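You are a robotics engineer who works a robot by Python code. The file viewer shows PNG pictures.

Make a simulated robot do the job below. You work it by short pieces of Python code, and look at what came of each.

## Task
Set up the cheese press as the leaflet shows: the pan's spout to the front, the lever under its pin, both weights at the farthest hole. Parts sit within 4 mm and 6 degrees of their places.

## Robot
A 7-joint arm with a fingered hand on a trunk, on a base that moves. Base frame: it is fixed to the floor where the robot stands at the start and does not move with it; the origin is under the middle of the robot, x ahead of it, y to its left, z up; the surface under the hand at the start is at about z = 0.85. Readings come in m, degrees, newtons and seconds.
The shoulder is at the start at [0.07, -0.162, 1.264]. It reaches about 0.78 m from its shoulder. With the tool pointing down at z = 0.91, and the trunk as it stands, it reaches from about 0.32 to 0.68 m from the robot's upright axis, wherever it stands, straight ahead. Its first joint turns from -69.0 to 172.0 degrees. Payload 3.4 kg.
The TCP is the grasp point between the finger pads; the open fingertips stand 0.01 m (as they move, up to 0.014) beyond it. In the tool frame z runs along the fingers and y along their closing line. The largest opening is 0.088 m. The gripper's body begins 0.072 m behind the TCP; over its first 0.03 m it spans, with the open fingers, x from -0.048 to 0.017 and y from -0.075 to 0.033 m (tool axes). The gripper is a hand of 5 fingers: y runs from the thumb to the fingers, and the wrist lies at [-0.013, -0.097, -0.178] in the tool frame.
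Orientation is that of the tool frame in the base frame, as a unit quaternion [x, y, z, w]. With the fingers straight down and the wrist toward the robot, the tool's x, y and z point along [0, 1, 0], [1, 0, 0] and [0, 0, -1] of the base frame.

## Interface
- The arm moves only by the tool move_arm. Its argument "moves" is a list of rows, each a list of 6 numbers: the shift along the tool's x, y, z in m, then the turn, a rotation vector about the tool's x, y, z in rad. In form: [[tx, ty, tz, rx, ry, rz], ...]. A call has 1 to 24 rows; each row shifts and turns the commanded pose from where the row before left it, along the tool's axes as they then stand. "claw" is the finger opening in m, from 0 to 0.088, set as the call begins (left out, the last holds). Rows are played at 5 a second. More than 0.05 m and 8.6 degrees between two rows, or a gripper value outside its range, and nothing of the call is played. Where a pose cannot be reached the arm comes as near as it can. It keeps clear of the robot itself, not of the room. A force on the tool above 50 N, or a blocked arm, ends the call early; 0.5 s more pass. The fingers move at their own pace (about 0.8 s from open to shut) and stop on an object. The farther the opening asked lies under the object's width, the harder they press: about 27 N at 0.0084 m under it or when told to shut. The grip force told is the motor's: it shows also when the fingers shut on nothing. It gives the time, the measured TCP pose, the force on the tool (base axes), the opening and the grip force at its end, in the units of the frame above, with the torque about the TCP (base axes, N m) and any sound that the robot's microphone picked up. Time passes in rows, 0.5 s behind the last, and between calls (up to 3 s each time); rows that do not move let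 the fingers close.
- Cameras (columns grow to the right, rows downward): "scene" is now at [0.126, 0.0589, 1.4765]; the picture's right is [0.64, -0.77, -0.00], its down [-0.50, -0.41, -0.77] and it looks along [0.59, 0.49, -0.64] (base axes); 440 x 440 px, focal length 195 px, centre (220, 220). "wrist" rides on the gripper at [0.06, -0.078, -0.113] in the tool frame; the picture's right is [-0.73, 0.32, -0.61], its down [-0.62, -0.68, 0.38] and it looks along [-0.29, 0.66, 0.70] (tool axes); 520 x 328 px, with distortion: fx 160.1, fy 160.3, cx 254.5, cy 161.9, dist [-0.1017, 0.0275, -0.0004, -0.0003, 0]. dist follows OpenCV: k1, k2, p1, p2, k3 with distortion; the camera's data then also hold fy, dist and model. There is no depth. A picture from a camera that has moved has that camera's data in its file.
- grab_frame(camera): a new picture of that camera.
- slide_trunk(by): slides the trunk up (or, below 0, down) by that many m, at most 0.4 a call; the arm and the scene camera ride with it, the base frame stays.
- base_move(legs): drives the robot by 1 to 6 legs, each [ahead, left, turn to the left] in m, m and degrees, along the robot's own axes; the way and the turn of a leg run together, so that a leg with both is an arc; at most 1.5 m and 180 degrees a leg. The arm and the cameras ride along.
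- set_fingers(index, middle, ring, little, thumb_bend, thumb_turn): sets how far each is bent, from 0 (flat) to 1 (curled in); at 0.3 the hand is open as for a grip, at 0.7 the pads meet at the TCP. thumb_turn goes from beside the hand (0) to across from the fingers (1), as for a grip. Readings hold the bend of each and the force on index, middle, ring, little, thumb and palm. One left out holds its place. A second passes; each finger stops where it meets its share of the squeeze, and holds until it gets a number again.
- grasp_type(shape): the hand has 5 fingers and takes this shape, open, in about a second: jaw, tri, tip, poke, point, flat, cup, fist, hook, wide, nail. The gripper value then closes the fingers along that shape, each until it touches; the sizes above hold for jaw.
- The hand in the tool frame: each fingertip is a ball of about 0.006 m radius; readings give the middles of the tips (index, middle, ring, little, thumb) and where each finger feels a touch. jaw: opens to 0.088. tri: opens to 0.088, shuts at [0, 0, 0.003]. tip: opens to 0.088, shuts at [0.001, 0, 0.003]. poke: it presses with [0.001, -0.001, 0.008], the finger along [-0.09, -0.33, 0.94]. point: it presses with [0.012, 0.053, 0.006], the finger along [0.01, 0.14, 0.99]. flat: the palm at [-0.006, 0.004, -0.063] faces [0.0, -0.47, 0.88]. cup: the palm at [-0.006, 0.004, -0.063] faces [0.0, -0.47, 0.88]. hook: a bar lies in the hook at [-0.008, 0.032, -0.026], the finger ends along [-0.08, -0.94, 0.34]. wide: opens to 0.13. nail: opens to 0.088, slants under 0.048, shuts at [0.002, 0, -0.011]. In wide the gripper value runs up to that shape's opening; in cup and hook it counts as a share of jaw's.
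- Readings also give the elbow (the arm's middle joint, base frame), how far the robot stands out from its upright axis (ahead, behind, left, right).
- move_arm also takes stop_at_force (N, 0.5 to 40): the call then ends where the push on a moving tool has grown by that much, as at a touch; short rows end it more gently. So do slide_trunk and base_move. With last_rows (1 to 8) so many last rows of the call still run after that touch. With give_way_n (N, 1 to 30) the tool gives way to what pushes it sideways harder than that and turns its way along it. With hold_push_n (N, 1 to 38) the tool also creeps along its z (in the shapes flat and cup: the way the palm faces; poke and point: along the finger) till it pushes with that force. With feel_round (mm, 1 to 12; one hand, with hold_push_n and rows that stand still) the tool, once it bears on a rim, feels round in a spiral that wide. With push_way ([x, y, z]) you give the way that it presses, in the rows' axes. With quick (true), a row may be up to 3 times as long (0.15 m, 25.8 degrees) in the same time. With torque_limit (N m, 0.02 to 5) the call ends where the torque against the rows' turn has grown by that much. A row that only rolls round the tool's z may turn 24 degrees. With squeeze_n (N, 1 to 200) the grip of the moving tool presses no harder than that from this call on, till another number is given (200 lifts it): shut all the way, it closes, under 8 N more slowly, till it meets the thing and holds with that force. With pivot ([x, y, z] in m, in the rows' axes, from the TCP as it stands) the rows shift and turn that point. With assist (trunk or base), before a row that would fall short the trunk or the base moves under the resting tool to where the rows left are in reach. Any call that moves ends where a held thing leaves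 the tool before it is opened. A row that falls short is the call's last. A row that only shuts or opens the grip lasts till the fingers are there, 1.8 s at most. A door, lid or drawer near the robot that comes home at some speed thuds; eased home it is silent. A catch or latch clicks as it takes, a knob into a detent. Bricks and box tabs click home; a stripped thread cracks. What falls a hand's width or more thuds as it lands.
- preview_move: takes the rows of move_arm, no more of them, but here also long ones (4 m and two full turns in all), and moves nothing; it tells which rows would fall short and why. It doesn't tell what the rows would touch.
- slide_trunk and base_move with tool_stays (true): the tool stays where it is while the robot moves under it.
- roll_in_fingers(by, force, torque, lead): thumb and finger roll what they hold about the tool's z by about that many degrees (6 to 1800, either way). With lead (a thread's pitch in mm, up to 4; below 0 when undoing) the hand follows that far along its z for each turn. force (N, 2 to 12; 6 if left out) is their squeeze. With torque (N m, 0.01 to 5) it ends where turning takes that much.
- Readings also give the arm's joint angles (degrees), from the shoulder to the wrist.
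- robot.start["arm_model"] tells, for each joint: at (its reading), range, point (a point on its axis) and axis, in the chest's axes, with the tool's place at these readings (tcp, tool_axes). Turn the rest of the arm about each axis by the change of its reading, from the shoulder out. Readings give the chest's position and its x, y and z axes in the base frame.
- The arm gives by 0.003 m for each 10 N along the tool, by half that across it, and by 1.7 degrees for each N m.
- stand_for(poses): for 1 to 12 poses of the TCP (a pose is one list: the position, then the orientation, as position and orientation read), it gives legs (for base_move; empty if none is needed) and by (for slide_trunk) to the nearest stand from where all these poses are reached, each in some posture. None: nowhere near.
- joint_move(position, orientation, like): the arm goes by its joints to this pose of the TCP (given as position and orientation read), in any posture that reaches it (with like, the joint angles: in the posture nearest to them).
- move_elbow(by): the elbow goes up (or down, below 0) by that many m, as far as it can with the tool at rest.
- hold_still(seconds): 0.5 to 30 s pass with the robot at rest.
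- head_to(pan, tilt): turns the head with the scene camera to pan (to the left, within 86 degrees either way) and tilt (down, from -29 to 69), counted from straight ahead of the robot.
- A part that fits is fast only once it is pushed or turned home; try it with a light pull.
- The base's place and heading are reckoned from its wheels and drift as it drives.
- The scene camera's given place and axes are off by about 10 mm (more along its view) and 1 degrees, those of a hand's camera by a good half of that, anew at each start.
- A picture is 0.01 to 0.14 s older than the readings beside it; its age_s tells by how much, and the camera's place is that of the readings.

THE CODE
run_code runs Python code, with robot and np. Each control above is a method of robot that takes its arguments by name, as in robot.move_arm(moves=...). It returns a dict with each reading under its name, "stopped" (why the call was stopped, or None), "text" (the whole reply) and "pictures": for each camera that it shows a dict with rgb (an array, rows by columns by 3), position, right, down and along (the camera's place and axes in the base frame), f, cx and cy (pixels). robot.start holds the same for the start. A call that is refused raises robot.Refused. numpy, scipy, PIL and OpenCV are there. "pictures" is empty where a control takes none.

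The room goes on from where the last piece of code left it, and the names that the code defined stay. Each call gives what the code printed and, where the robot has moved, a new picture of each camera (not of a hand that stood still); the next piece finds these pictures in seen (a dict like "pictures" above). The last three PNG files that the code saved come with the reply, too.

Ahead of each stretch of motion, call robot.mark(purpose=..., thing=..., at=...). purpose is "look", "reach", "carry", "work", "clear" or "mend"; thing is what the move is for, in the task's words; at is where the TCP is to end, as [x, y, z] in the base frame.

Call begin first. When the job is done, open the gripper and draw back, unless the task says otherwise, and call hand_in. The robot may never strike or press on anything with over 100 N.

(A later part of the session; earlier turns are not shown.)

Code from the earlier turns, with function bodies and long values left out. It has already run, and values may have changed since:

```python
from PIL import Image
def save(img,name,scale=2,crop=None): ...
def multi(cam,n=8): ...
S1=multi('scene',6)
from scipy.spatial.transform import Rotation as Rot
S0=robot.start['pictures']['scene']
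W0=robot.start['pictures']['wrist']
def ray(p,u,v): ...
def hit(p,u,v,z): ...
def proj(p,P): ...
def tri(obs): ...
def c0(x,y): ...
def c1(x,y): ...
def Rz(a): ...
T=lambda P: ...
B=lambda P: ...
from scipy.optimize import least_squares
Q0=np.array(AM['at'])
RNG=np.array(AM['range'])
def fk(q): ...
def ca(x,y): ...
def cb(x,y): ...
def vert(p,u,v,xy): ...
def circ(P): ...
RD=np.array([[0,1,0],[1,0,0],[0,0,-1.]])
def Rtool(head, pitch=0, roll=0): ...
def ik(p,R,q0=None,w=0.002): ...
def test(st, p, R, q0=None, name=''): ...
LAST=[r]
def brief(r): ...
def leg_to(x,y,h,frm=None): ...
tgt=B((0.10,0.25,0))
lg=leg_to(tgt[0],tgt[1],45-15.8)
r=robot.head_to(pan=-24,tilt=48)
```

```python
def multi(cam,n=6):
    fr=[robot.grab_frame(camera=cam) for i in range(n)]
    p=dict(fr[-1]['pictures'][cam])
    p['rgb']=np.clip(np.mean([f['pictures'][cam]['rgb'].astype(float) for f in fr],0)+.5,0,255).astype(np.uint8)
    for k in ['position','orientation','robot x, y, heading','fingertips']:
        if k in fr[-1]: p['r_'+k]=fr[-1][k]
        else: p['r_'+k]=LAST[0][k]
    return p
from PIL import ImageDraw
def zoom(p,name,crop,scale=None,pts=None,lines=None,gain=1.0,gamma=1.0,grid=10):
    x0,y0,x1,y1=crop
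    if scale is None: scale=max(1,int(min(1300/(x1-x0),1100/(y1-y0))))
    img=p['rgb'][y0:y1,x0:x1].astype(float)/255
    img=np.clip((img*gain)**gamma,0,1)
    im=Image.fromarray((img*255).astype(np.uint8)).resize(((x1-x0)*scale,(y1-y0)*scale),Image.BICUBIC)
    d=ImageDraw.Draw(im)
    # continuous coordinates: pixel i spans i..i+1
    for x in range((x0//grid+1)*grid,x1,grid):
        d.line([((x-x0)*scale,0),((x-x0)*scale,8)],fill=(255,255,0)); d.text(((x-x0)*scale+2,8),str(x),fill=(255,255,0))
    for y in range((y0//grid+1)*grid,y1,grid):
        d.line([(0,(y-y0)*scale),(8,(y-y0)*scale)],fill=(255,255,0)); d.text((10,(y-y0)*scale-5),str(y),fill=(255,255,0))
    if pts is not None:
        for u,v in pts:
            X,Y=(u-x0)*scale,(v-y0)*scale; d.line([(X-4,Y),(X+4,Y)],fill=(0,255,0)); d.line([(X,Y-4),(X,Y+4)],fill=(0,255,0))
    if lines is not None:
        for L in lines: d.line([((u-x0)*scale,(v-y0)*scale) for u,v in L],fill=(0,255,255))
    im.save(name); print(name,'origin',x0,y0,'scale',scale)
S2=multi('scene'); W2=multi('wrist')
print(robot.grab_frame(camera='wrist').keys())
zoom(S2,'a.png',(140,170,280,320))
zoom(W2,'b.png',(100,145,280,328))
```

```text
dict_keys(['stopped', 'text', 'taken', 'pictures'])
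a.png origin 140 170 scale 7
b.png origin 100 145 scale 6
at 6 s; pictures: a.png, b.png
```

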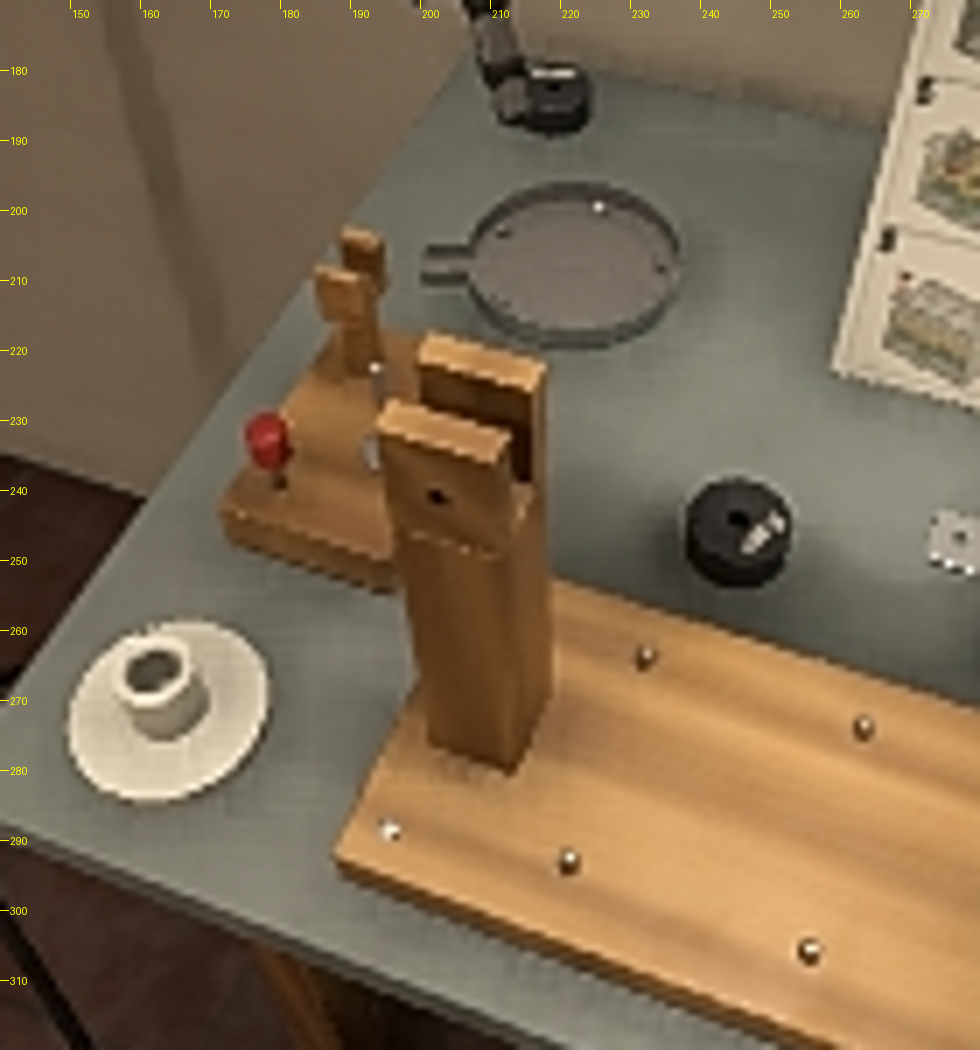

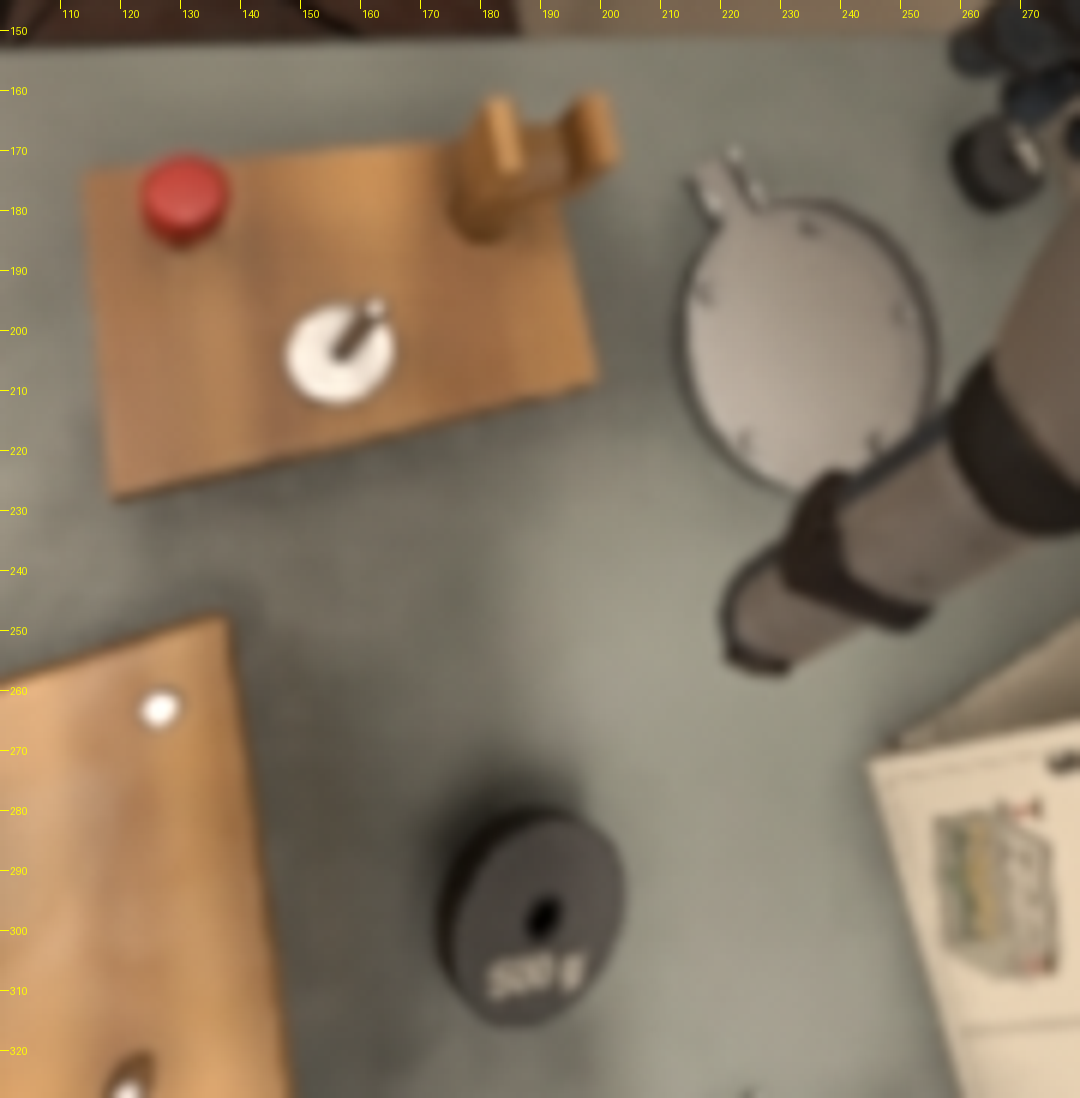

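```python
for p,rr in ((S0,robot.start),(W0,robot.start)):
    for k in ['position','orientation','robot x, y, heading','fingertips']: p['r_'+k]=rr[k]
zoom(S0,'a.png',(190,190,365,365))
zoom(S1,'b.png',(0,220,205,375))
zoom(S2,'c.png',(180,215,345,360))
```

```text
a.png origin 190 190 scale 6
b.png origin 0 220 scale 6
c.png origin 180 215 scale 7
at 6 s; pictures: a.png, b.png, c.png
```

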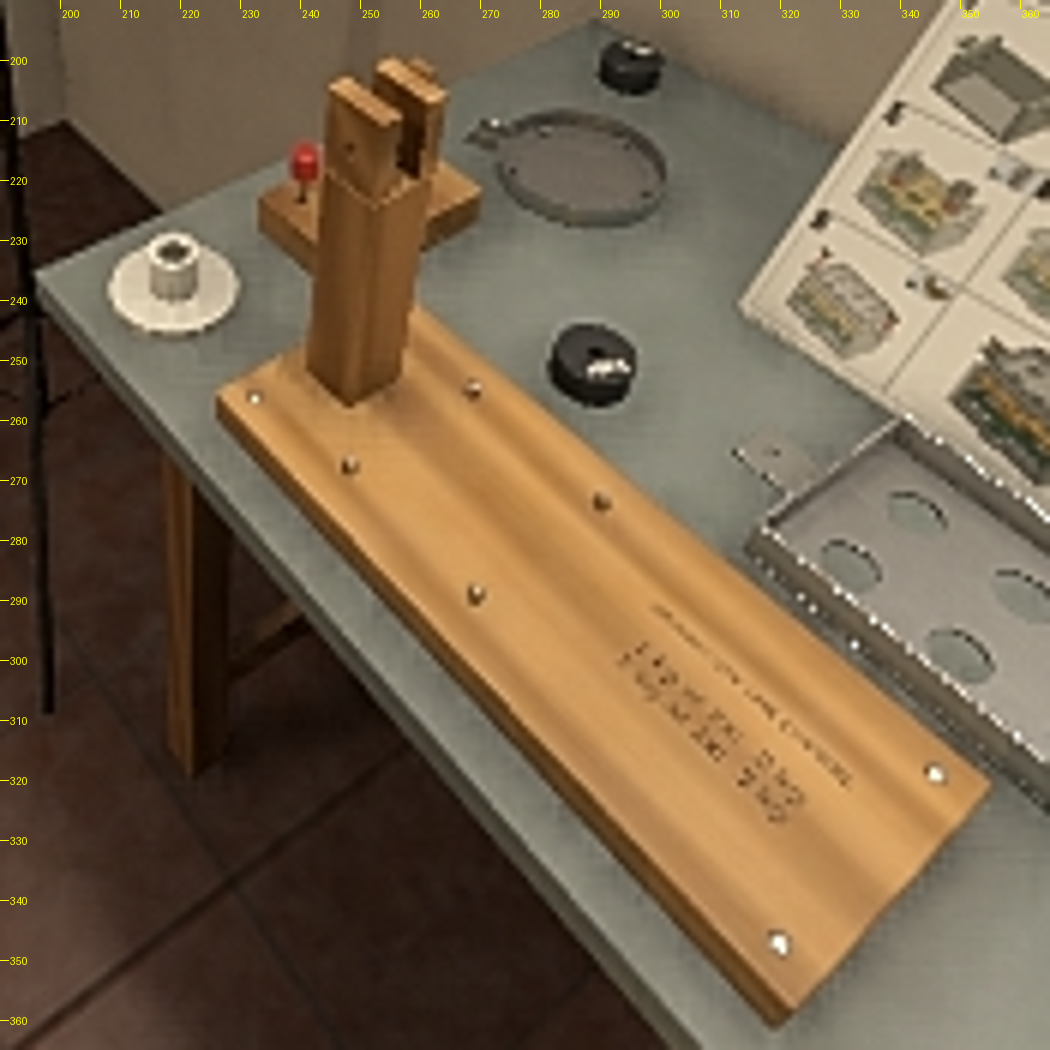

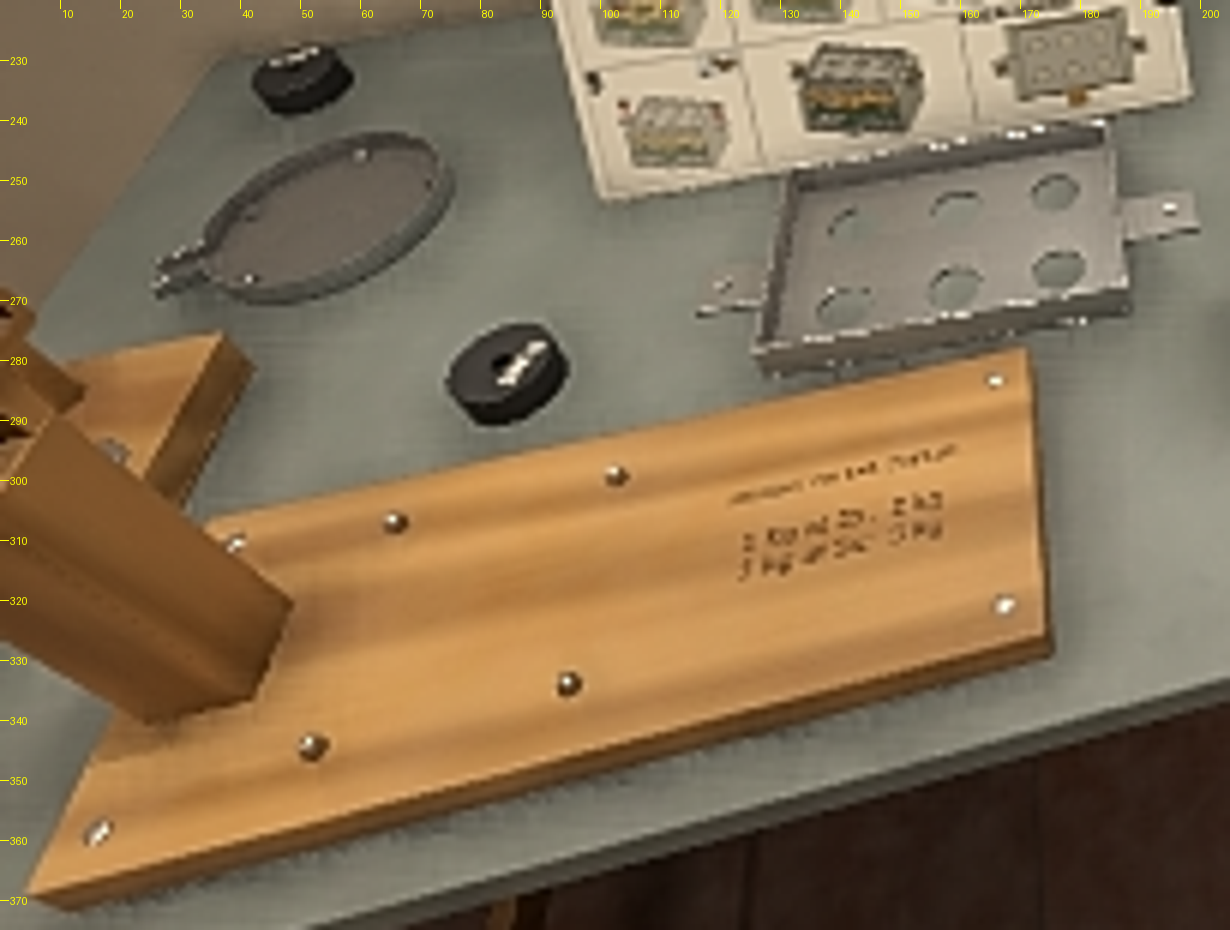

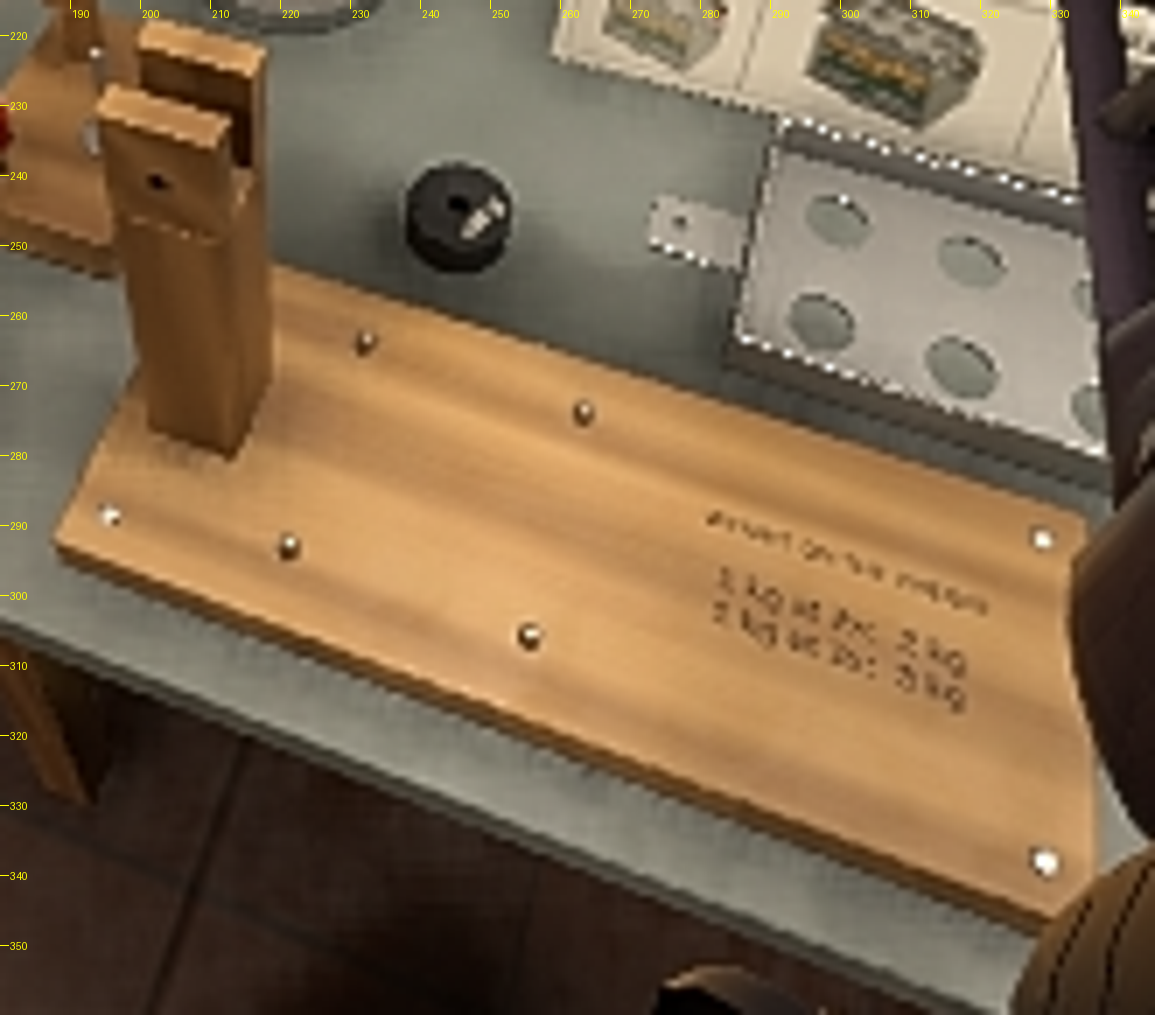

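```python
zoom(W0,'a.png',(0,0,260,230))
zoom(W2,'b.png',(0,140,160,328))
ft=np.array(LAST[0]['fingertips']); Rt=Rot.from_quat(LAST[0]['orientation']).as_matrix()
pp=proj(W2,np.array(LAST[0]['position'])+ft@Rt.T); print(pp)
zoom(W2,'c.png',(205,125,315,270),pts=pp,gamma=0.7)
```

```text
a.png origin 0 0 scale 4
b.png origin 0 140 scale 5
[[264.2529 154.8189]
 [271.3797 162.6786]
 [281.914  168.9742]
 [299.7548 171.8034]
 [231.1327 245.857 ]]
c.png origin 205 125 scale 7
at 6 s; pictures: a.png, b.png, c.png
```

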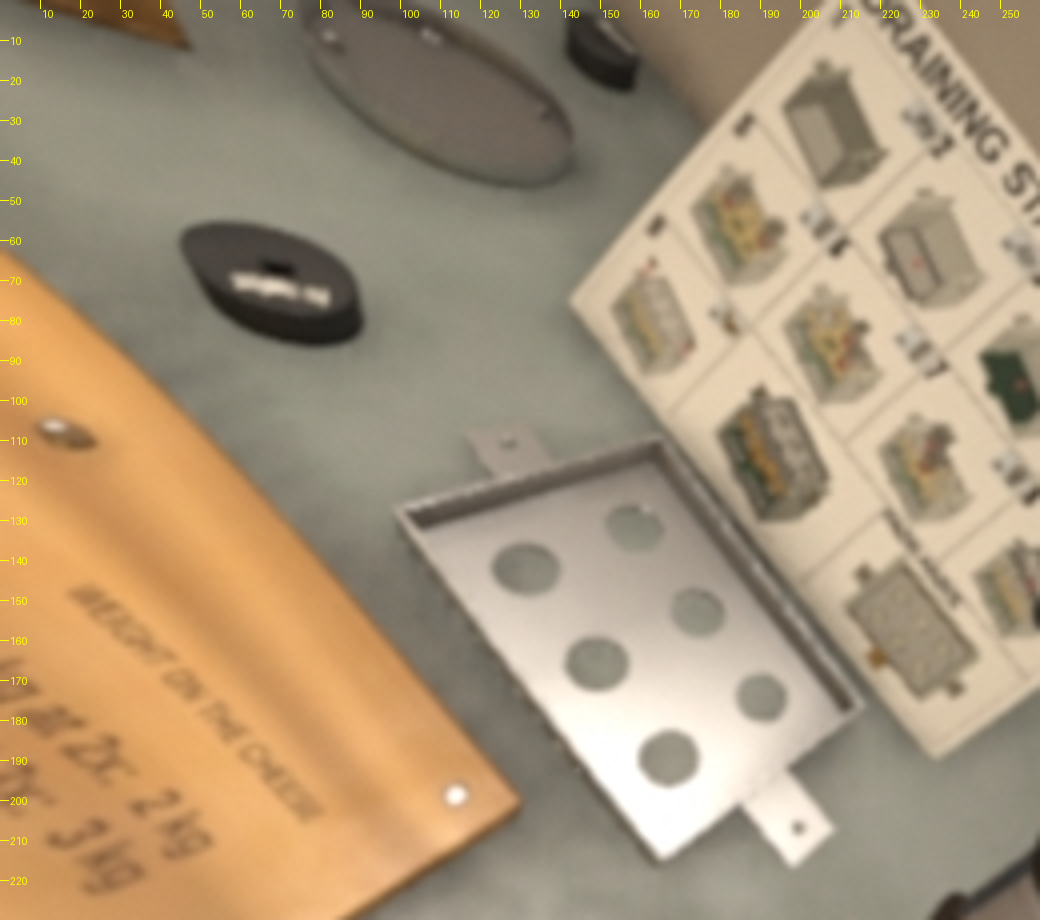

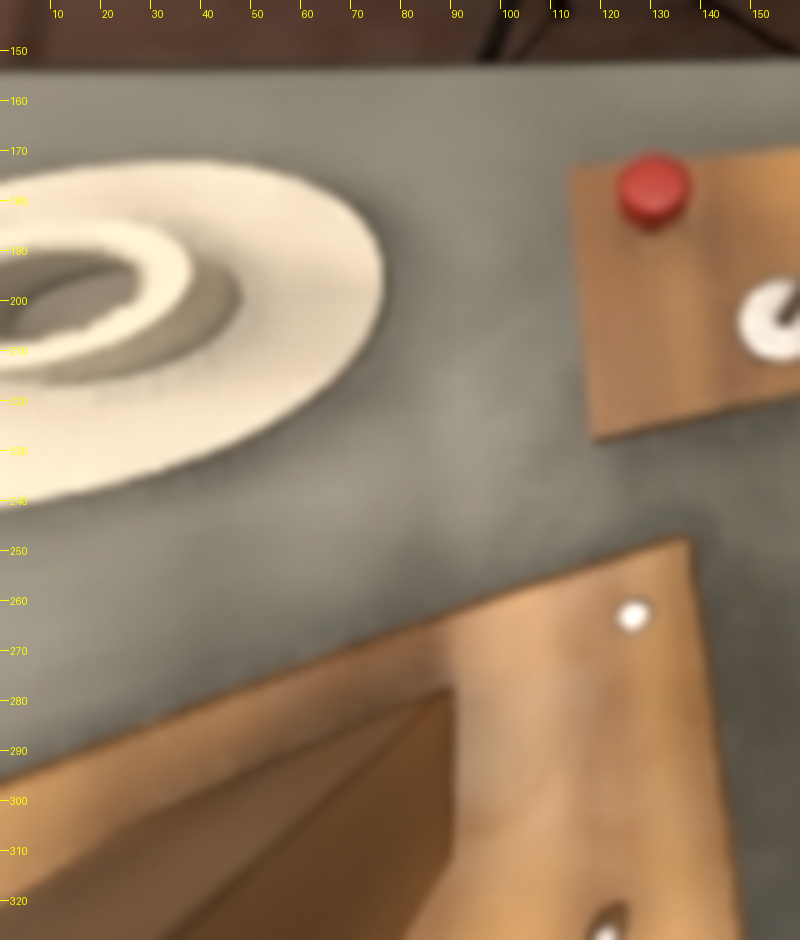

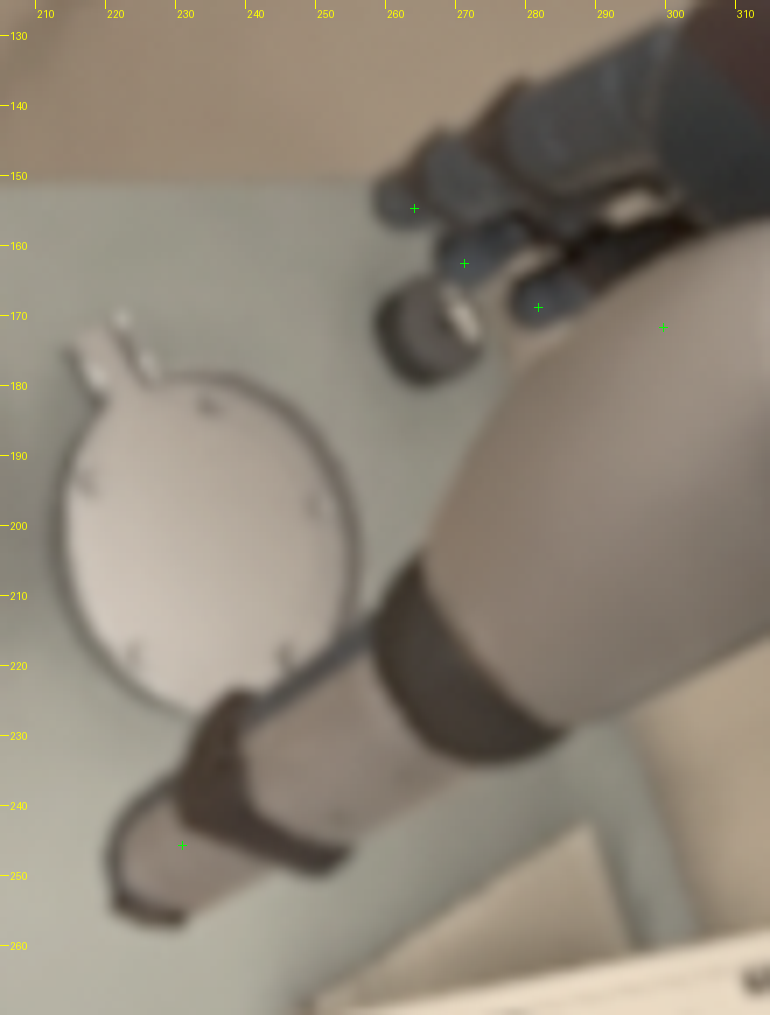

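```python
PAR={}; PRI={}
def par(n,v,s=1.0):
    v=np.atleast_1d(np.array(v,float)); PAR[n]=v.copy(); PRI[n]=(v.copy(),np.broadcast_to(np.array(s,float),v.shape).copy())
par('cs',np.zeros(6),[.006,.006,.010,.012,.012,.012]); par('cw',np.zeros(6),[.004,.004,.005,.008,.008,.008])
seat=B((0.495,0.338,0))
par('st0',[seat[0],seat[1],np.radians(-15.8)],[.1,.1,.1]); par('st1',[seat[0],seat[1],np.radians(-15.8)],[.1,.1,.1])
par('zt',.85,.01); par('zb',.87,.02); par('stud',[.053,.004],[.01,.002])
par('board',[.083,.15,-.265],.05); par('screw',[.07,.135,-.25],.05)
par('post',[.022,.095,.135,1.10,1.045,.011],.03); par('hole',[.115,1.07],.03)
VIEWS={}; OBS=[]
def addview(n,p,st):
    VIEWS[n]=(p,st); par('v_'+n,np.zeros(6),[.0004]*3+[.0012]*3)
def cam(n,P=None):
    P=PAR if P is None else P
    p,st=VIEWS[n]; c=P['cw' if 'dist' in p else 'cs']+P['v_'+n]; s=P[st]
    Rc=np.c_[p['right'],p['down'],p['along']]; u,_,vt=np.linalg.svd(Rc); Rc=u@vt
    o=np.array(p['position'])+Rc@c[:3]; Rc=Rc@Rot.from_rotvec(c[3:]).as_matrix()
    cs,sn=np.cos(s[2]),np.sin(s[2]); Rw=np.array([[cs,sn,0],[-sn,cs,0],[0,0,1]])
    o=Rw@(o-np.array([s[0],s[1],0])); Rc=Rw@Rc
    q=dict(p); q.update(position=o,right=Rc[:,0],down=Rc[:,1],along=Rc[:,2]); return q
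def w2b(X,st,P=None):
    s=(PAR if P is None else P)[st]; return np.array(X)@Rz(np.degrees(s[2])).T+np.array([s[0],s[1],0])
def b2w(X,st,P=None):
    s=(PAR if P is None else P)[st]; return (np.array(X)-np.array([s[0],s[1],0]))@Rz(np.degrees(s[2]))
PT={}
for nm,sx,sy in (('FL',-1,1),('BL',1,1),('BR',1,-1),('FR',-1,-1)):
    PT['stud'+nm]=lambda P,sx=sx,sy=sy:[sx*P['stud'][0],sy*P['stud'][0],P['zb'][0]+P['stud'][1]]
    PT['scr'+nm]=lambda P,sx=sx,sy=sy:[sx*P['screw'][0],P['screw'][1 if sy>0 else 2],P['zb'][0]+.0005]
    PT['brd'+nm]=lambda P,sx=sx,sy=sy:[sx*P['board'][0],P['board'][1 if sy>0 else 2],P['zb'][0]]
    PT['brb'+nm]=lambda P,sx=sx,sy=sy:[sx*P['board'][0],P['board'][1 if sy>0 else 2],P['zt'][0]]
    PT['pb'+nm]=lambda P,sx=sx,sy=sy:[sx*P['post'][0],P['post'][2 if sy>0 else 1],P['zb'][0]]
    PT['pt'+nm]=lambda P,sx=sx,sy=sy:[sx*P['post'][0],P['post'][2 if sy>0 else 1],P['post'][3]]
    PT['pi'+nm]=lambda P,sx=sx,sy=sy:[sx*P['post'][5],P['post'][2 if sy>0 else 1],P['post'][3]]
    PT['ps'+nm]=lambda P,sx=sx,sy=sy:[sx*P['post'][0],P['post'][2 if sy>0 else 1],P['post'][4]]
PT['hole']=lambda P:[-P['post'][0],P['hole'][0],P['hole'][1]]
def pt(n,P=None):
    P=PAR if P is None else P
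    return np.array(PT[n](P),float) if n in PT else P['p_'+n]
def ob(view,org,sc,d,sig=0.4):
    for n,q in d.items():
        u,v=org[0]+q[0]/sc,org[1]+q[1]/sc
        if n not in PT and 'p_'+n not in PAR: par('p_'+n,hit(cam(view),u,v,.88),1.0)
        OBS[:]=[o for o in OBS if not(o[0]==view and o[1]==n)]
        OBS.append((view,n,u,v,q[2] if len(q)>2 else sig))
EXTRA={}   # name -> function(P,C) giving weighted residuals
def solve(free=None,verbose=True,loss='soft_l1'):
    names=[n for n in PAR if free is None or n in free]; sz=[len(PAR[n]) for n in names]; idx=np.cumsum([0]+sz)
    def unpack(x):
        P=dict(PAR); P.update({n:x[idx[i]:idx[i+1]] for i,n in enumerate(names)}); return P
    byv={}
    for o in OBS: byv.setdefault(o[0],[]).append(o)
    cache={}
    def getc(P):
        def C(v):
            p,st=VIEWS[v]; key=(v,P['cw' if 'dist' in p else 'cs'].tobytes(),P['v_'+v].tobytes(),P[st].tobytes())
            if key not in cache: cache[key]=cam(v,P)
            return cache[key]
        return C
    def res(x):
        P=unpack(x); C=getc(P); out=[]
        for v,os_ in byv.items():
            uv=proj(C(v),np.array([pt(o[1],P) for o in os_]))
            out.append(((uv-np.array([o[2:4] for o in os_]))/np.array([o[4] for o in os_])[:,None]).ravel())
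        for f in EXTRA.values(): out.append(np.ravel(f(P,C)))
        out+=[(P[n]-PRI[n][0])/PRI[n][1] for n in names]
        return np.concatenate(out)
    x0=np.concatenate([PAR[n] for n in names])
    s=least_squares(res,x0,x_scale=0.003,loss=loss,f_scale=2.0,max_nfev=25,diff_step=None)
    PAR.update({k:v.copy() for k,v in unpack(s.x).items()})
    cov=np.linalg.inv(s.jac.T@s.jac); sd=np.sqrt(np.diag(cov))
    global SD; SD={n:sd[idx[i]:idx[i+1]] for i,n in enumerate(names)}
    if verbose:
        print('cost',s.cost,'n',len(s.fun))
        for v,os_ in byv.items():
            e=proj(cam(v),np.array([pt(o[1]) for o in os_]))-np.array([o[2:4] for o in os_])
            bad=[(o[1],np.round(ee,1).tolist()) for o,ee in zip(os_,e) if np.linalg.norm(ee)>2.5*o[4]]
            print(v,'rms %.2f'%np.sqrt((e**2).mean()),bad)
def show(*ns):
    for n in ns:
        n=n if n in PAR else 'p_'+n
        print(n,PAR[n],'+-',SD.get(n))
addview('S0',S0,'st0');addview('S1',S1,'st0');addview('W0',W0,'st0');addview('S2',S2,'st1');addview('W2',W2,'st1')
ob('S0',(190,190),6,dict(studFL=(350,466),studBL=(473,389),studBR=(602,502),studFR=(476,595),scrFL=(255,397),scrFR=(779,942),scrBR=(935,773),brdFL=(216,392),brdBR=(992,783),brdFR=(790,1008,.7),brbFR=(776,1029),pbFR=(349,407),pbFL=(306,368),pbBR=(402,374),ptFL=(328,87),piFL=(347,76),ptFR=(388,126),piFR=(402,115),ptBR=(447,92),ptBL=(392,57),piBL=(375,66),hole=(350,147),w1=(595,352,.7),hFL=(258,200),hBR=(482,191),th1=(851,563),th2=(919,511),th3=(961,656),ear1=(772,452),dlBL=(737,303),pin=(305,151,.6),tabFL=(33,272,.6),tabBL=(595,17,.8),b1=(546,131),b3=(646,194),b5=(514,171)))
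ob('S1',(0,220),6,dict(studFL=(313,747),studBL=(395,522),studBR=(616,475),studFR=(569,684),scrFL=(98,833),scrFR=(1005,606),scrBR=(996,380),scrBL=(236,544),brdFL=(22,893),brdBR=(1027,347),brdFR=(1047,632,.7),brbFR=(1055,654),pbFR=(254,701),pbFL=(150,725,.8),pbBR=(295,603),w1=(503,362),hBR=(221,331),th1=(845,305),th2=(853,221,.8),th3=(956,288),th4=(956,206),th5=(1058,269),th6=(1055,191),ear1=(724,287),ear2=(1170,208),dlBL=(601,201),dlBR=(1194,99),b1=(250,216),b2=(361,154),b3=(429,184),b5=(249,278)))
ob('S2',(180,215),7,dict(studFL=(289,547),studBL=(366,342),studBR=(584,412),studFR=(529,636),scrFL=(110,514),scrFR=(1045,861),scrBR=(1043,538),brdFL=(53,540),pbFR=(232,461),pbFL=(149,433),pbBR=(273,380),ptFL=(97,110),piFL=(108,86),ptFR=(220,138),piFR=(230,113),ptBR=(267,48),ptBL=(149,22),piBL=(138,44),piBR=(257,70),hole=(157,182),w1=(458,205),th1=(822,321),th2=(838,220),th3=(961,367),th4=(971,262),ear1=(680,222),dlBL=(551,57),peg=(96,52)))
ob('S2',(140,170),7,dict(hFL=(218,508),pin=(266,429,.6),w2=(553,87),b1=(504,233),b2=(599,206),b3=(661,268),b5=(506,304,.8),tabBL=(464,52,1.0)))
ob('W0',(0,0),4,dict(studBR=(66,434,1.0),scrBR=(456,795),brdBR=(523,801),w1=(277,269),th1=(526,568),th2=(634,527),th3=(597,663),th4=(697,612),th5=(669,758),th6=(762,697),ear1=(508,444),ear2=(799,828),dlBL=(566,300),dlBR=(935,760),b2=(430,35,1),b3=(543,111,1),b5=(331,39,1.5)),0.6)
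ob('W2',(100,145),6,dict(scrBL=(160,709),brdBL=(228,613),w1=(543,917),hFL=(82,172,.8),hFR=(109,501),hBR=(600,381),pin=(185,190),peg=(376,308),dlBL=(866,762),b1=(810,229),b2=(897,314),b3=(874,441),b4=(745,442),b5=(704,293),w2=(1003,156,1.5)),0.6)
ob('W2',(0,140),5,dict(pbBL=(455,686)),0.7)
# fingertips seen by the hand camera
def tipres(view,d,sig):
    def f(P,C):
        p,st=VIEWS[view]; Rt=Rot.from_quat(p['r_orientation']).as_matrix()
        X=b2w(np.array(p['r_position'])+np.array(p['r_fingertips'])[list(d)]@Rt.T,st,P)
        return (proj(C(view),X)-np.array(list(d.values())))/sig
    return f
EXTRA['tips2']=tipres('W2',{0:(205+405/7,125+199/7),1:(205+466/7,125+254/7),2:(205+540/7,125+299/7),4:(205+168/7,125+858/7)},np.array([1,1,1,2.5])[:,None])
import time; t=time.time(); solve(); print(time.time()-t)
show('cs','cw','st0','st1','zt','zb','stud','board','screw','post','hole','w1','w2','pin','peg','hFL','hBR','b1','b2','b3','b5','th1','th6','tabFL')
```

```text
cost 130.57926034482568 n 418
S0 rms 0.29 [('pbBR', [-0.4, 1.0])]
S1 rms 0.86 [('b2', [-6.6, 0.0])]
S2 rms 0.34 []
W0 rms 3.03 [('b2', [12.6, 1.3]), ('b3', [-3.3, 11.7])]
W2 rms 0.71 [('b2', [-0.2, 3.6])]
2.772251605987549
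cs [-0.0055  0.0051 -0.0153  0.0151 -0.0072 -0.0003] +- [0.0012 0.0022 0.0017 0.0026 0.0023 0.0021]
cw [ 0.0015 -0.0001  0.0017 -0.0083 -0.0047  0.0019] +- [0.0012 0.0011 0.0027 0.005  0.0055 0.0026]
st0 [ 0.5621  0.1997 -0.2723] +- [0.003  0.0016 0.0031]
st1 [ 0.5609  0.1967 -0.272 ] +- [0.002  0.0012 0.0033]
zt [0.8558] +- [0.0044]
zb [0.8804] +- [0.0038]
stud [0.0537 0.0043] +- [0.0004 0.0008]
board [ 0.084   0.1534 -0.2731] +- [0.0007 0.0012 0.0017]
screw [ 0.0657  0.1342 -0.2543] +- [0.0005 0.001  0.0016]
post [0.0227 0.0904 0.1345 1.1145 1.045  0.0108] +- [0.0004 0.0008 0.001  0.0027 0.03   0.0006]
hole [0.1146 1.0826] +- [0.0013 0.0032]
p_w1 [0.1536 0.0318 0.8765] +- [0.0011 0.0009 0.0039]
p_w2 [0.4576 0.2524 0.8938] +- [0.0273 0.0101 0.0222]
p_pin [0.0856 0.2701 0.9331] +- [0.0012 0.0021 0.0047]
p_peg [0.1259 0.2233 0.9549] +- [0.0016 0.0018 0.0048]
p_hFL [0.0613 0.2954 0.8816] +- [0.0013 0.0024 0.0047]
p_hBR [0.2083 0.1937 0.8893] +- [0.0021 0.0019 0.0044]
p_b1 [0.3349 0.2401 0.8652] +- [0.0039 0.0027 0.0052]
p_b2 [0.3368 0.178  0.9061] +- [0.0047 0.0033 0.0052]
p_b3 [0.3423 0.1348 0.8607] +- [0.0034 0.0017 0.0047]
p_b5 [0.2781 0.2208 0.8588] +- [0.0026 0.0022 0.0045]
p_th1 [ 0.1607 -0.1589  0.8584] +- [0.0018 0.0013 0.0044]
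p_th6 [ 0.2189 -0.2971  0.8652] +- [0.0044 0.0022 0.0074]
p_tabFL [-0.1304  0.3208  0.8847] +- [0.3024 0.6655 0.6825]
at 6 s; pictures: none, as the robot has not moved
```

```python
OBS[:]=[o for o in OBS if not(o[0]=='W0' and o[1] in('b2','b3','b5'))]
def zbump(P,C): return [(P['p_b%d'%i][2]-P['zt'][0]-.005)/.002 for i in range(1,6)]
EXTRA['zbump']=zbump
EXTRA['zhold']=lambda P,C:[(P['p_hFL'][2]-P['p_hBR'][2])/.0005,(P['p_hFR'][2]-P['p_hBR'][2])/.0005,(P['p_w1'][2]-P['p_w2'][2])/.0005,(P['p_tabFL'][2]-P['zt'][0])/.001,(P['p_tabBL'][2]-P['zt'][0])/.001]
ob('S2',(140,170),7,dict(fkF=(338,275,.6),fkB=(363,235,.6)))
ob('W2',(100,145),6,dict(fkF=(504,132,.8),fkB=(606,125,1.2)))
solve()
show('cs','cw','st1','zt','zb','w1','w2','pin','peg','hFL','hFR','hBR','b1','b2','b3','b4','b5','fkF','fkB','tabFL','tabBL')
c,rr,e=circ([pt('b%d'%i) for i in range(1,6)]); print(c,rr,e)
print([np.degrees(np.arctan2(*(pt('b%d'%i)[:2]-c)[::-1])).round(1) for i in range(1,6)])
def circle(c,r,z,n=60,a0=0,a1=360):
    a=np.radians(np.linspace(a0,a1,n)); return np.c_[c[0]+r*np.cos(a),c[1]+r*np.sin(a),np.full(n,z)]
zt=PAR['zt'][0]
zoom(cam('S2'),'a.png',(192,188,246,228),lines=[proj(cam('S2'),circle(c,.069,zt+h)) for h in (0,.014)])
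zoom(cam('W2'),'b.png',(203,162,265,235),lines=[proj(cam('W2'),circle(c,.069,zt+h)) for h in (0,.014)])
zoom(cam('S1'),'c.png',(20,235,82,277),lines=[proj(cam('S1'),circle(c,.069,zt+h)) for h in (0,.014)])
```

```text
cost 63.236796432872254 n 436
S0 rms 0.29 [('pbBR', [-0.4, 1.0])]
S1 rms 0.19 []
S2 rms 0.51 [('ptFR', [-0.4, 0.9]), ('fkF', [-0.9, 1.8]), ('fkB', [0.1, 3.0])]
W0 rms 0.14 []
W2 rms 0.79 [('fkF', [2.0, -1.0]), ('fkB', [3.4, -1.3])]
cs [-0.006   0.0033 -0.0143  0.0125 -0.007  -0.0008] +- [0.0012 0.0022 0.0017 0.0025 0.0023 0.0021]
cw [ 0.0005  0.0011  0.0015 -0.0017  0.0009  0.002 ] +- [0.0012 0.0011 0.0027 0.0048 0.0052 0.0026]
st1 [ 0.5623  0.1966 -0.2724] +- [0.002  0.0012 0.0032]
zt [0.8531] +- [0.0041]
zb [0.8778] +- [0.0038]
p_w1 [0.1541 0.0322 0.8743] +- [0.0011 0.0009 0.0039]
p_w2 [0.4788 0.2608 0.8743] +- [0.0048 0.003  0.0039]
p_pin [0.0854 0.2711 0.9309] +- [0.0012 0.0022 0.0047]
p_peg [0.1258 0.2241 0.9536] +- [0.0016 0.0018 0.0048]
p_hFL [0.0604 0.2949 0.8829] +- [0.0012 0.0022 0.0042]
p_hFR [0.06   0.1948 0.883 ] +- [0.001  0.0016 0.0042]
p_hBR [0.2113 0.1961 0.883 ] +- [0.002  0.0019 0.0042]
p_b1 [0.3396 0.2432 0.8586] +- [0.0033 0.0023 0.0044]
p_b2 [0.3829 0.1909 0.8584] +- [0.0036 0.002  0.0044]
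p_b3 [0.3437 0.1353 0.857 ] +- [0.0031 0.0016 0.0044]
p_b4 [0.2781 0.1551 0.8583] +- [0.0029 0.002  0.0046]
p_b5 [0.2781 0.2213 0.8577] +- [0.0026 0.0021 0.0044]
p_fkF [0.1801 0.2788 0.9419] +- [0.0075 0.0063 0.0158]
p_fkB [0.2333 0.2886 0.9151] +- [0.0206 0.0142 0.0366]
p_tabFL [-0.1182  0.3495  0.8532] +- [0.0033 0.0049 0.0043]
p_tabBL [0.5305 0.3492 0.8533] +- [0.0078 0.0058 0.0043]
[0.325  0.1885] 0.0571602850579012 [-0.0006  0.0008 -0.0008  0.0004  0.0001]
[np.float64(75.1), np.float64(2.4), np.float64(-70.7), np.float64(-144.5), np.float64(145.1)]
a.png origin 192 188 scale 24
b.png origin 203 162 scale 15
c.png origin 20 235 scale 20
at 6 s; pictures: a.png, b.png, c.png
```

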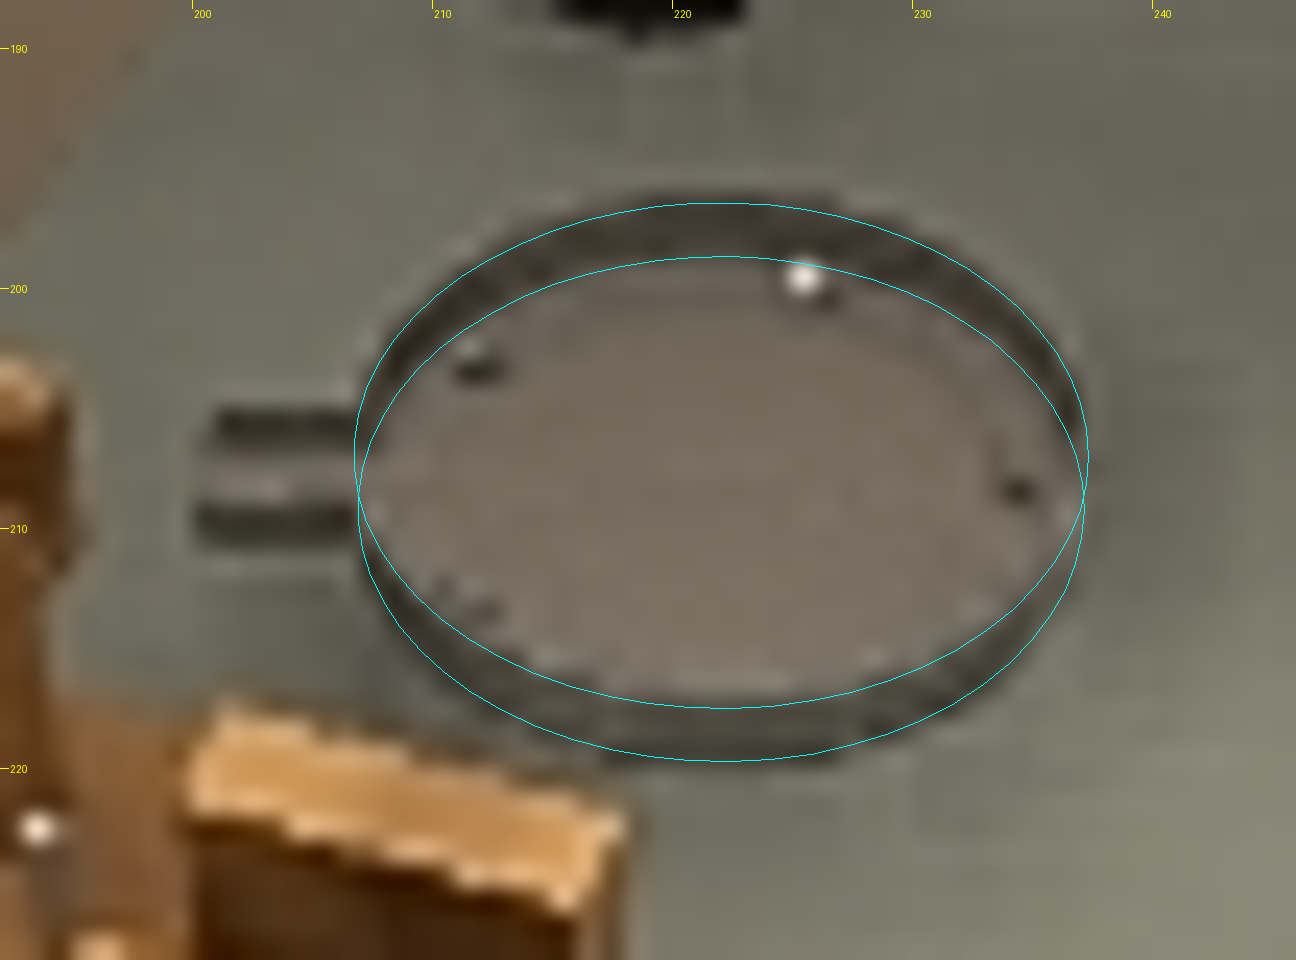

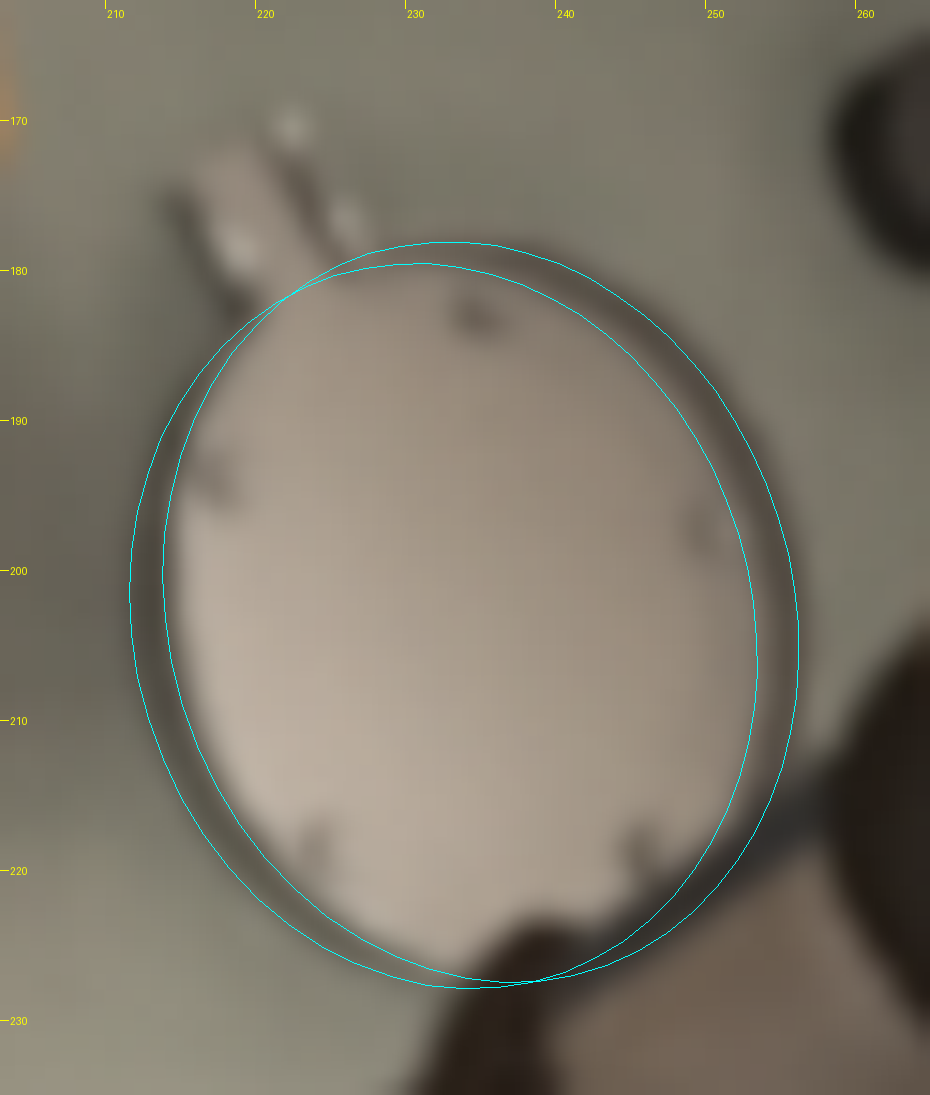

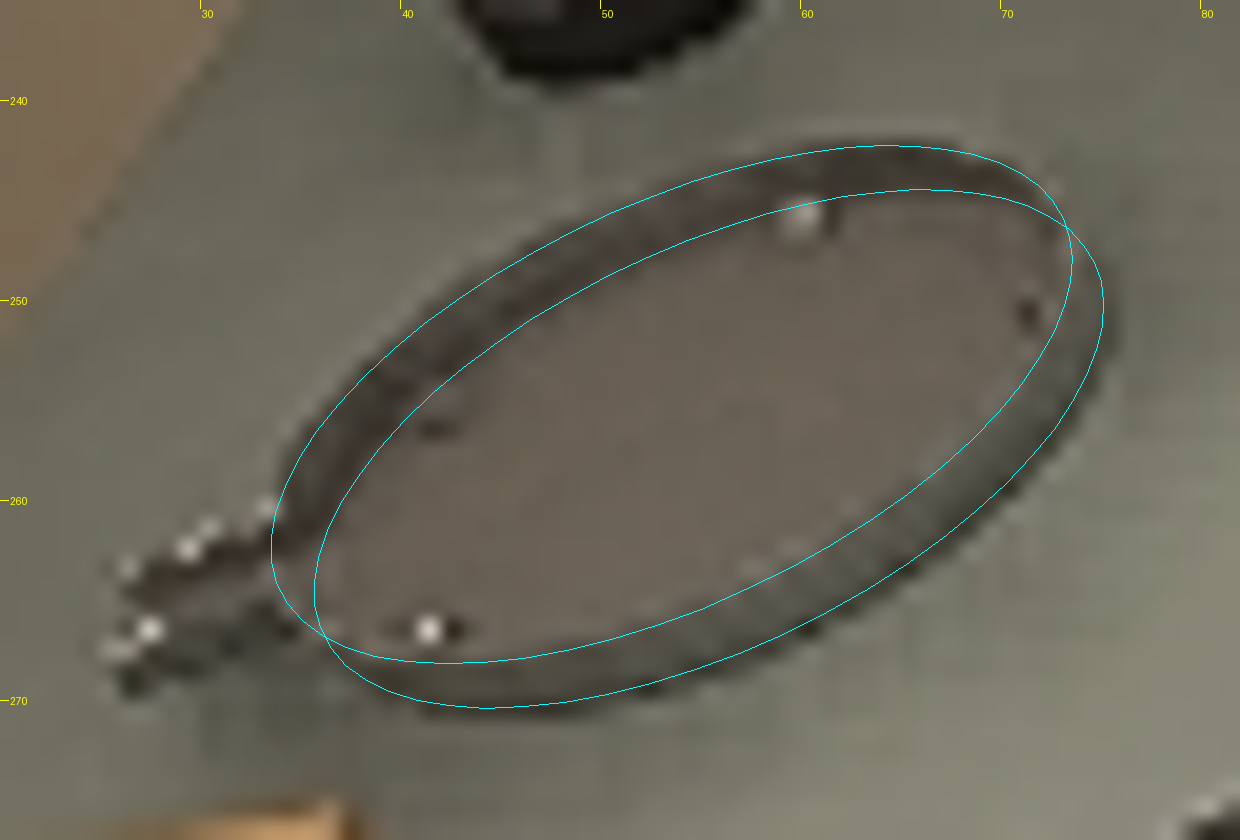

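```python
OBS[:]=[o for o in OBS if o[1] not in('fkF','fkB')]
for n in('p_fkF','p_fkB'): PAR.pop(n)
solve(verbose=False)
from scipy.interpolate import PchipInterpolator, CubicSpline
from scipy.spatial.transform import Slerp
ST=['st1']
def pose(r=None,st=None):
    r=LAST[0] if r is None else r; st=st or ST[0]
    return b2w(r['position'],st), Rz(-np.degrees(PAR[st][2]))@Rot.from_quat(r['orientation']).as_matrix()
def hpr(R):
    e=Rot.from_matrix(R@RD.T).as_euler('ZYX',degrees=True); return np.round([e[0],-e[1],e[2]],1)
def plan(wps,v=0.04,w=7.5,start=None,ease=2.0,smooth=0.25,nmax=24):
    p0,R0=start if start is not None else pose()
    Ps=[np.array(p0)]+[np.array(a[0],float) for a in wps]; Rs=[R0]
    for a in wps: Rs.append(Rs[-1] if a[1] is None else a[1])
    c=[0]
    for i in range(1,len(Ps)):
        vi=wps[i-1][2] if len(wps[i-1])>2 else v
        c.append(c[-1]+max(np.linalg.norm(Ps[i]-Ps[i-1])/vi,np.degrees(Rot.from_matrix(Rs[i]@Rs[i-1].T).magnitude())/w,1e-3))
    c=np.array(c); L=c[-1]
    sl=Slerp(c,Rot.from_matrix(Rs)); Pa=np.array(Ps)
    def at(s):
        # polyline with rounded corners (moving average over a short window)
        h=min(smooth*4,s,L-s); ss=np.clip(s+np.linspace(-h,h,9),0,L)
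        return np.array([np.interp(ss,c,Pa[:,k]).mean() for k in range(3)]), sl(ss).mean().as_matrix()
    e=min(ease,L); n=max(1,int(np.ceil(L+e-0.3))); n=min(n,max(nmax,int(np.ceil(L))))
    tt=np.linspace(0,n,401); vv=np.minimum(1,np.minimum(tt,n-tt)/max(min(e,n-L),1e-3)+1e-6); s=np.r_[0,np.cumsum((vv[1:]+vv[:-1])/2)]; s=s/s[-1]*L
    poses=[at(min(L,np.interp(k,tt,s))) for k in range(1,n+1)]
    rows=[];p,R=Ps[0],Rs[0]
    for pk,Rk in poses:
        rows.append([float(x) for x in np.r_[R.T@(pk-p),Rot.from_matrix(R.T@Rk).as_rotvec()]]); p,R=pk,Rk
    return rows,poses
def prev(wps,**k):
    rows,_=plan(wps,**k); r=robot.preview_move(moves=rows); print(len(rows),'rows:',r['text'][:600]); return r
def where():
    p,R=pose(); print('  at',p,'head/pitch/roll',hpr(R))
def go(wps,v=0.04,w=7.5,ease=2.0,smooth=0.25,start=None,pre=0,post=0,**k):
    rows,_=plan(wps,v=v,w=w,ease=ease,smooth=smooth,start=start)
    rows=[[0.]*6]*pre+rows+[[0.]*6]*post
    assert len(rows)<=24,len(rows)
    r=robot.move_arm(moves=rows,**k); brief(r); where(); return r
def mark(purpose,thing,at): robot.mark(purpose=purpose,thing=thing,at=[float(x) for x in w2b(at,ST[0])])
where(); print(hpr(Rtool(11,5,3)))
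panc=circ([pt('b%d'%i) for i in range(1,6)])[0]; print(panc,PAR['zt'])
dirv=lambda a:np.array([np.cos(np.radians(a)),np.sin(np.radians(a)),0])
g=np.r_[panc,0.865]+0.069*dirv(191); print(g)
Rg=Rtool(11,4)
prev([(g+[0,-.005,.09],Rtool(16,4)),(g,Rg)])
prev([(g+[0,-.005,.09],Rtool(16,4)),(g,Rg),(g+[0,-.04,.08],Rg),((0.12,-0.03,.95),Rtool(60,4)),((-0.01,-0.068,.92),Rtool(81.5,4))],v=0.1,w=20)
c2=cam('S2'); p,R=pose()
zoom(c2,'a.png',(175,95,255,195),pts=proj(c2,[p+R@np.array([0.06,-0.078,-0.113]),p+R@np.array([-0.013,-0.097,-0.178])]),gamma=0.6)
c1_=cam('S1'); p1,R1=pose(robot.start,'st0')
zoom(c1_,'b.png',(155,135,235,230),pts=proj(c1_,[p1+R1@np.array([0.06,-0.078,-0.113]),p1+R1@np.array([-0.013,-0.097,-0.178])]),gamma=0.6)
```

```text
at [0.1615 0.1793 1.1374] head/pitch/roll [43.9 -0.2  0. ]
[11.  5.  3.]
[0.3285 0.1906] [0.8476]
[0.2608 0.1774 0.865 ]
10 rows: every row is in reach
fingertips at the last pose, as now bent (base frame): [[0.911, 0.298, 0.867], [0.911, 0.284, 0.867], [0.91, 0.27, 0.87], [0.906, 0.258, 0.885], [0.813, 0.301, 0.861]]
10 rows: every row is in reach
fingertips at the last pose, as now bent (base frame): [[0.551, 0.18, 0.922], [0.564, 0.176, 0.921], [0.577, 0.17, 0.924], [0.587, 0.161, 0.94], [0.515, 0.088, 0.916]]
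a.png origin 175 95 scale 11
b.png origin 155 135 scale 11
at 6 s; pictures: scene, wrist, a.png, b.png
```

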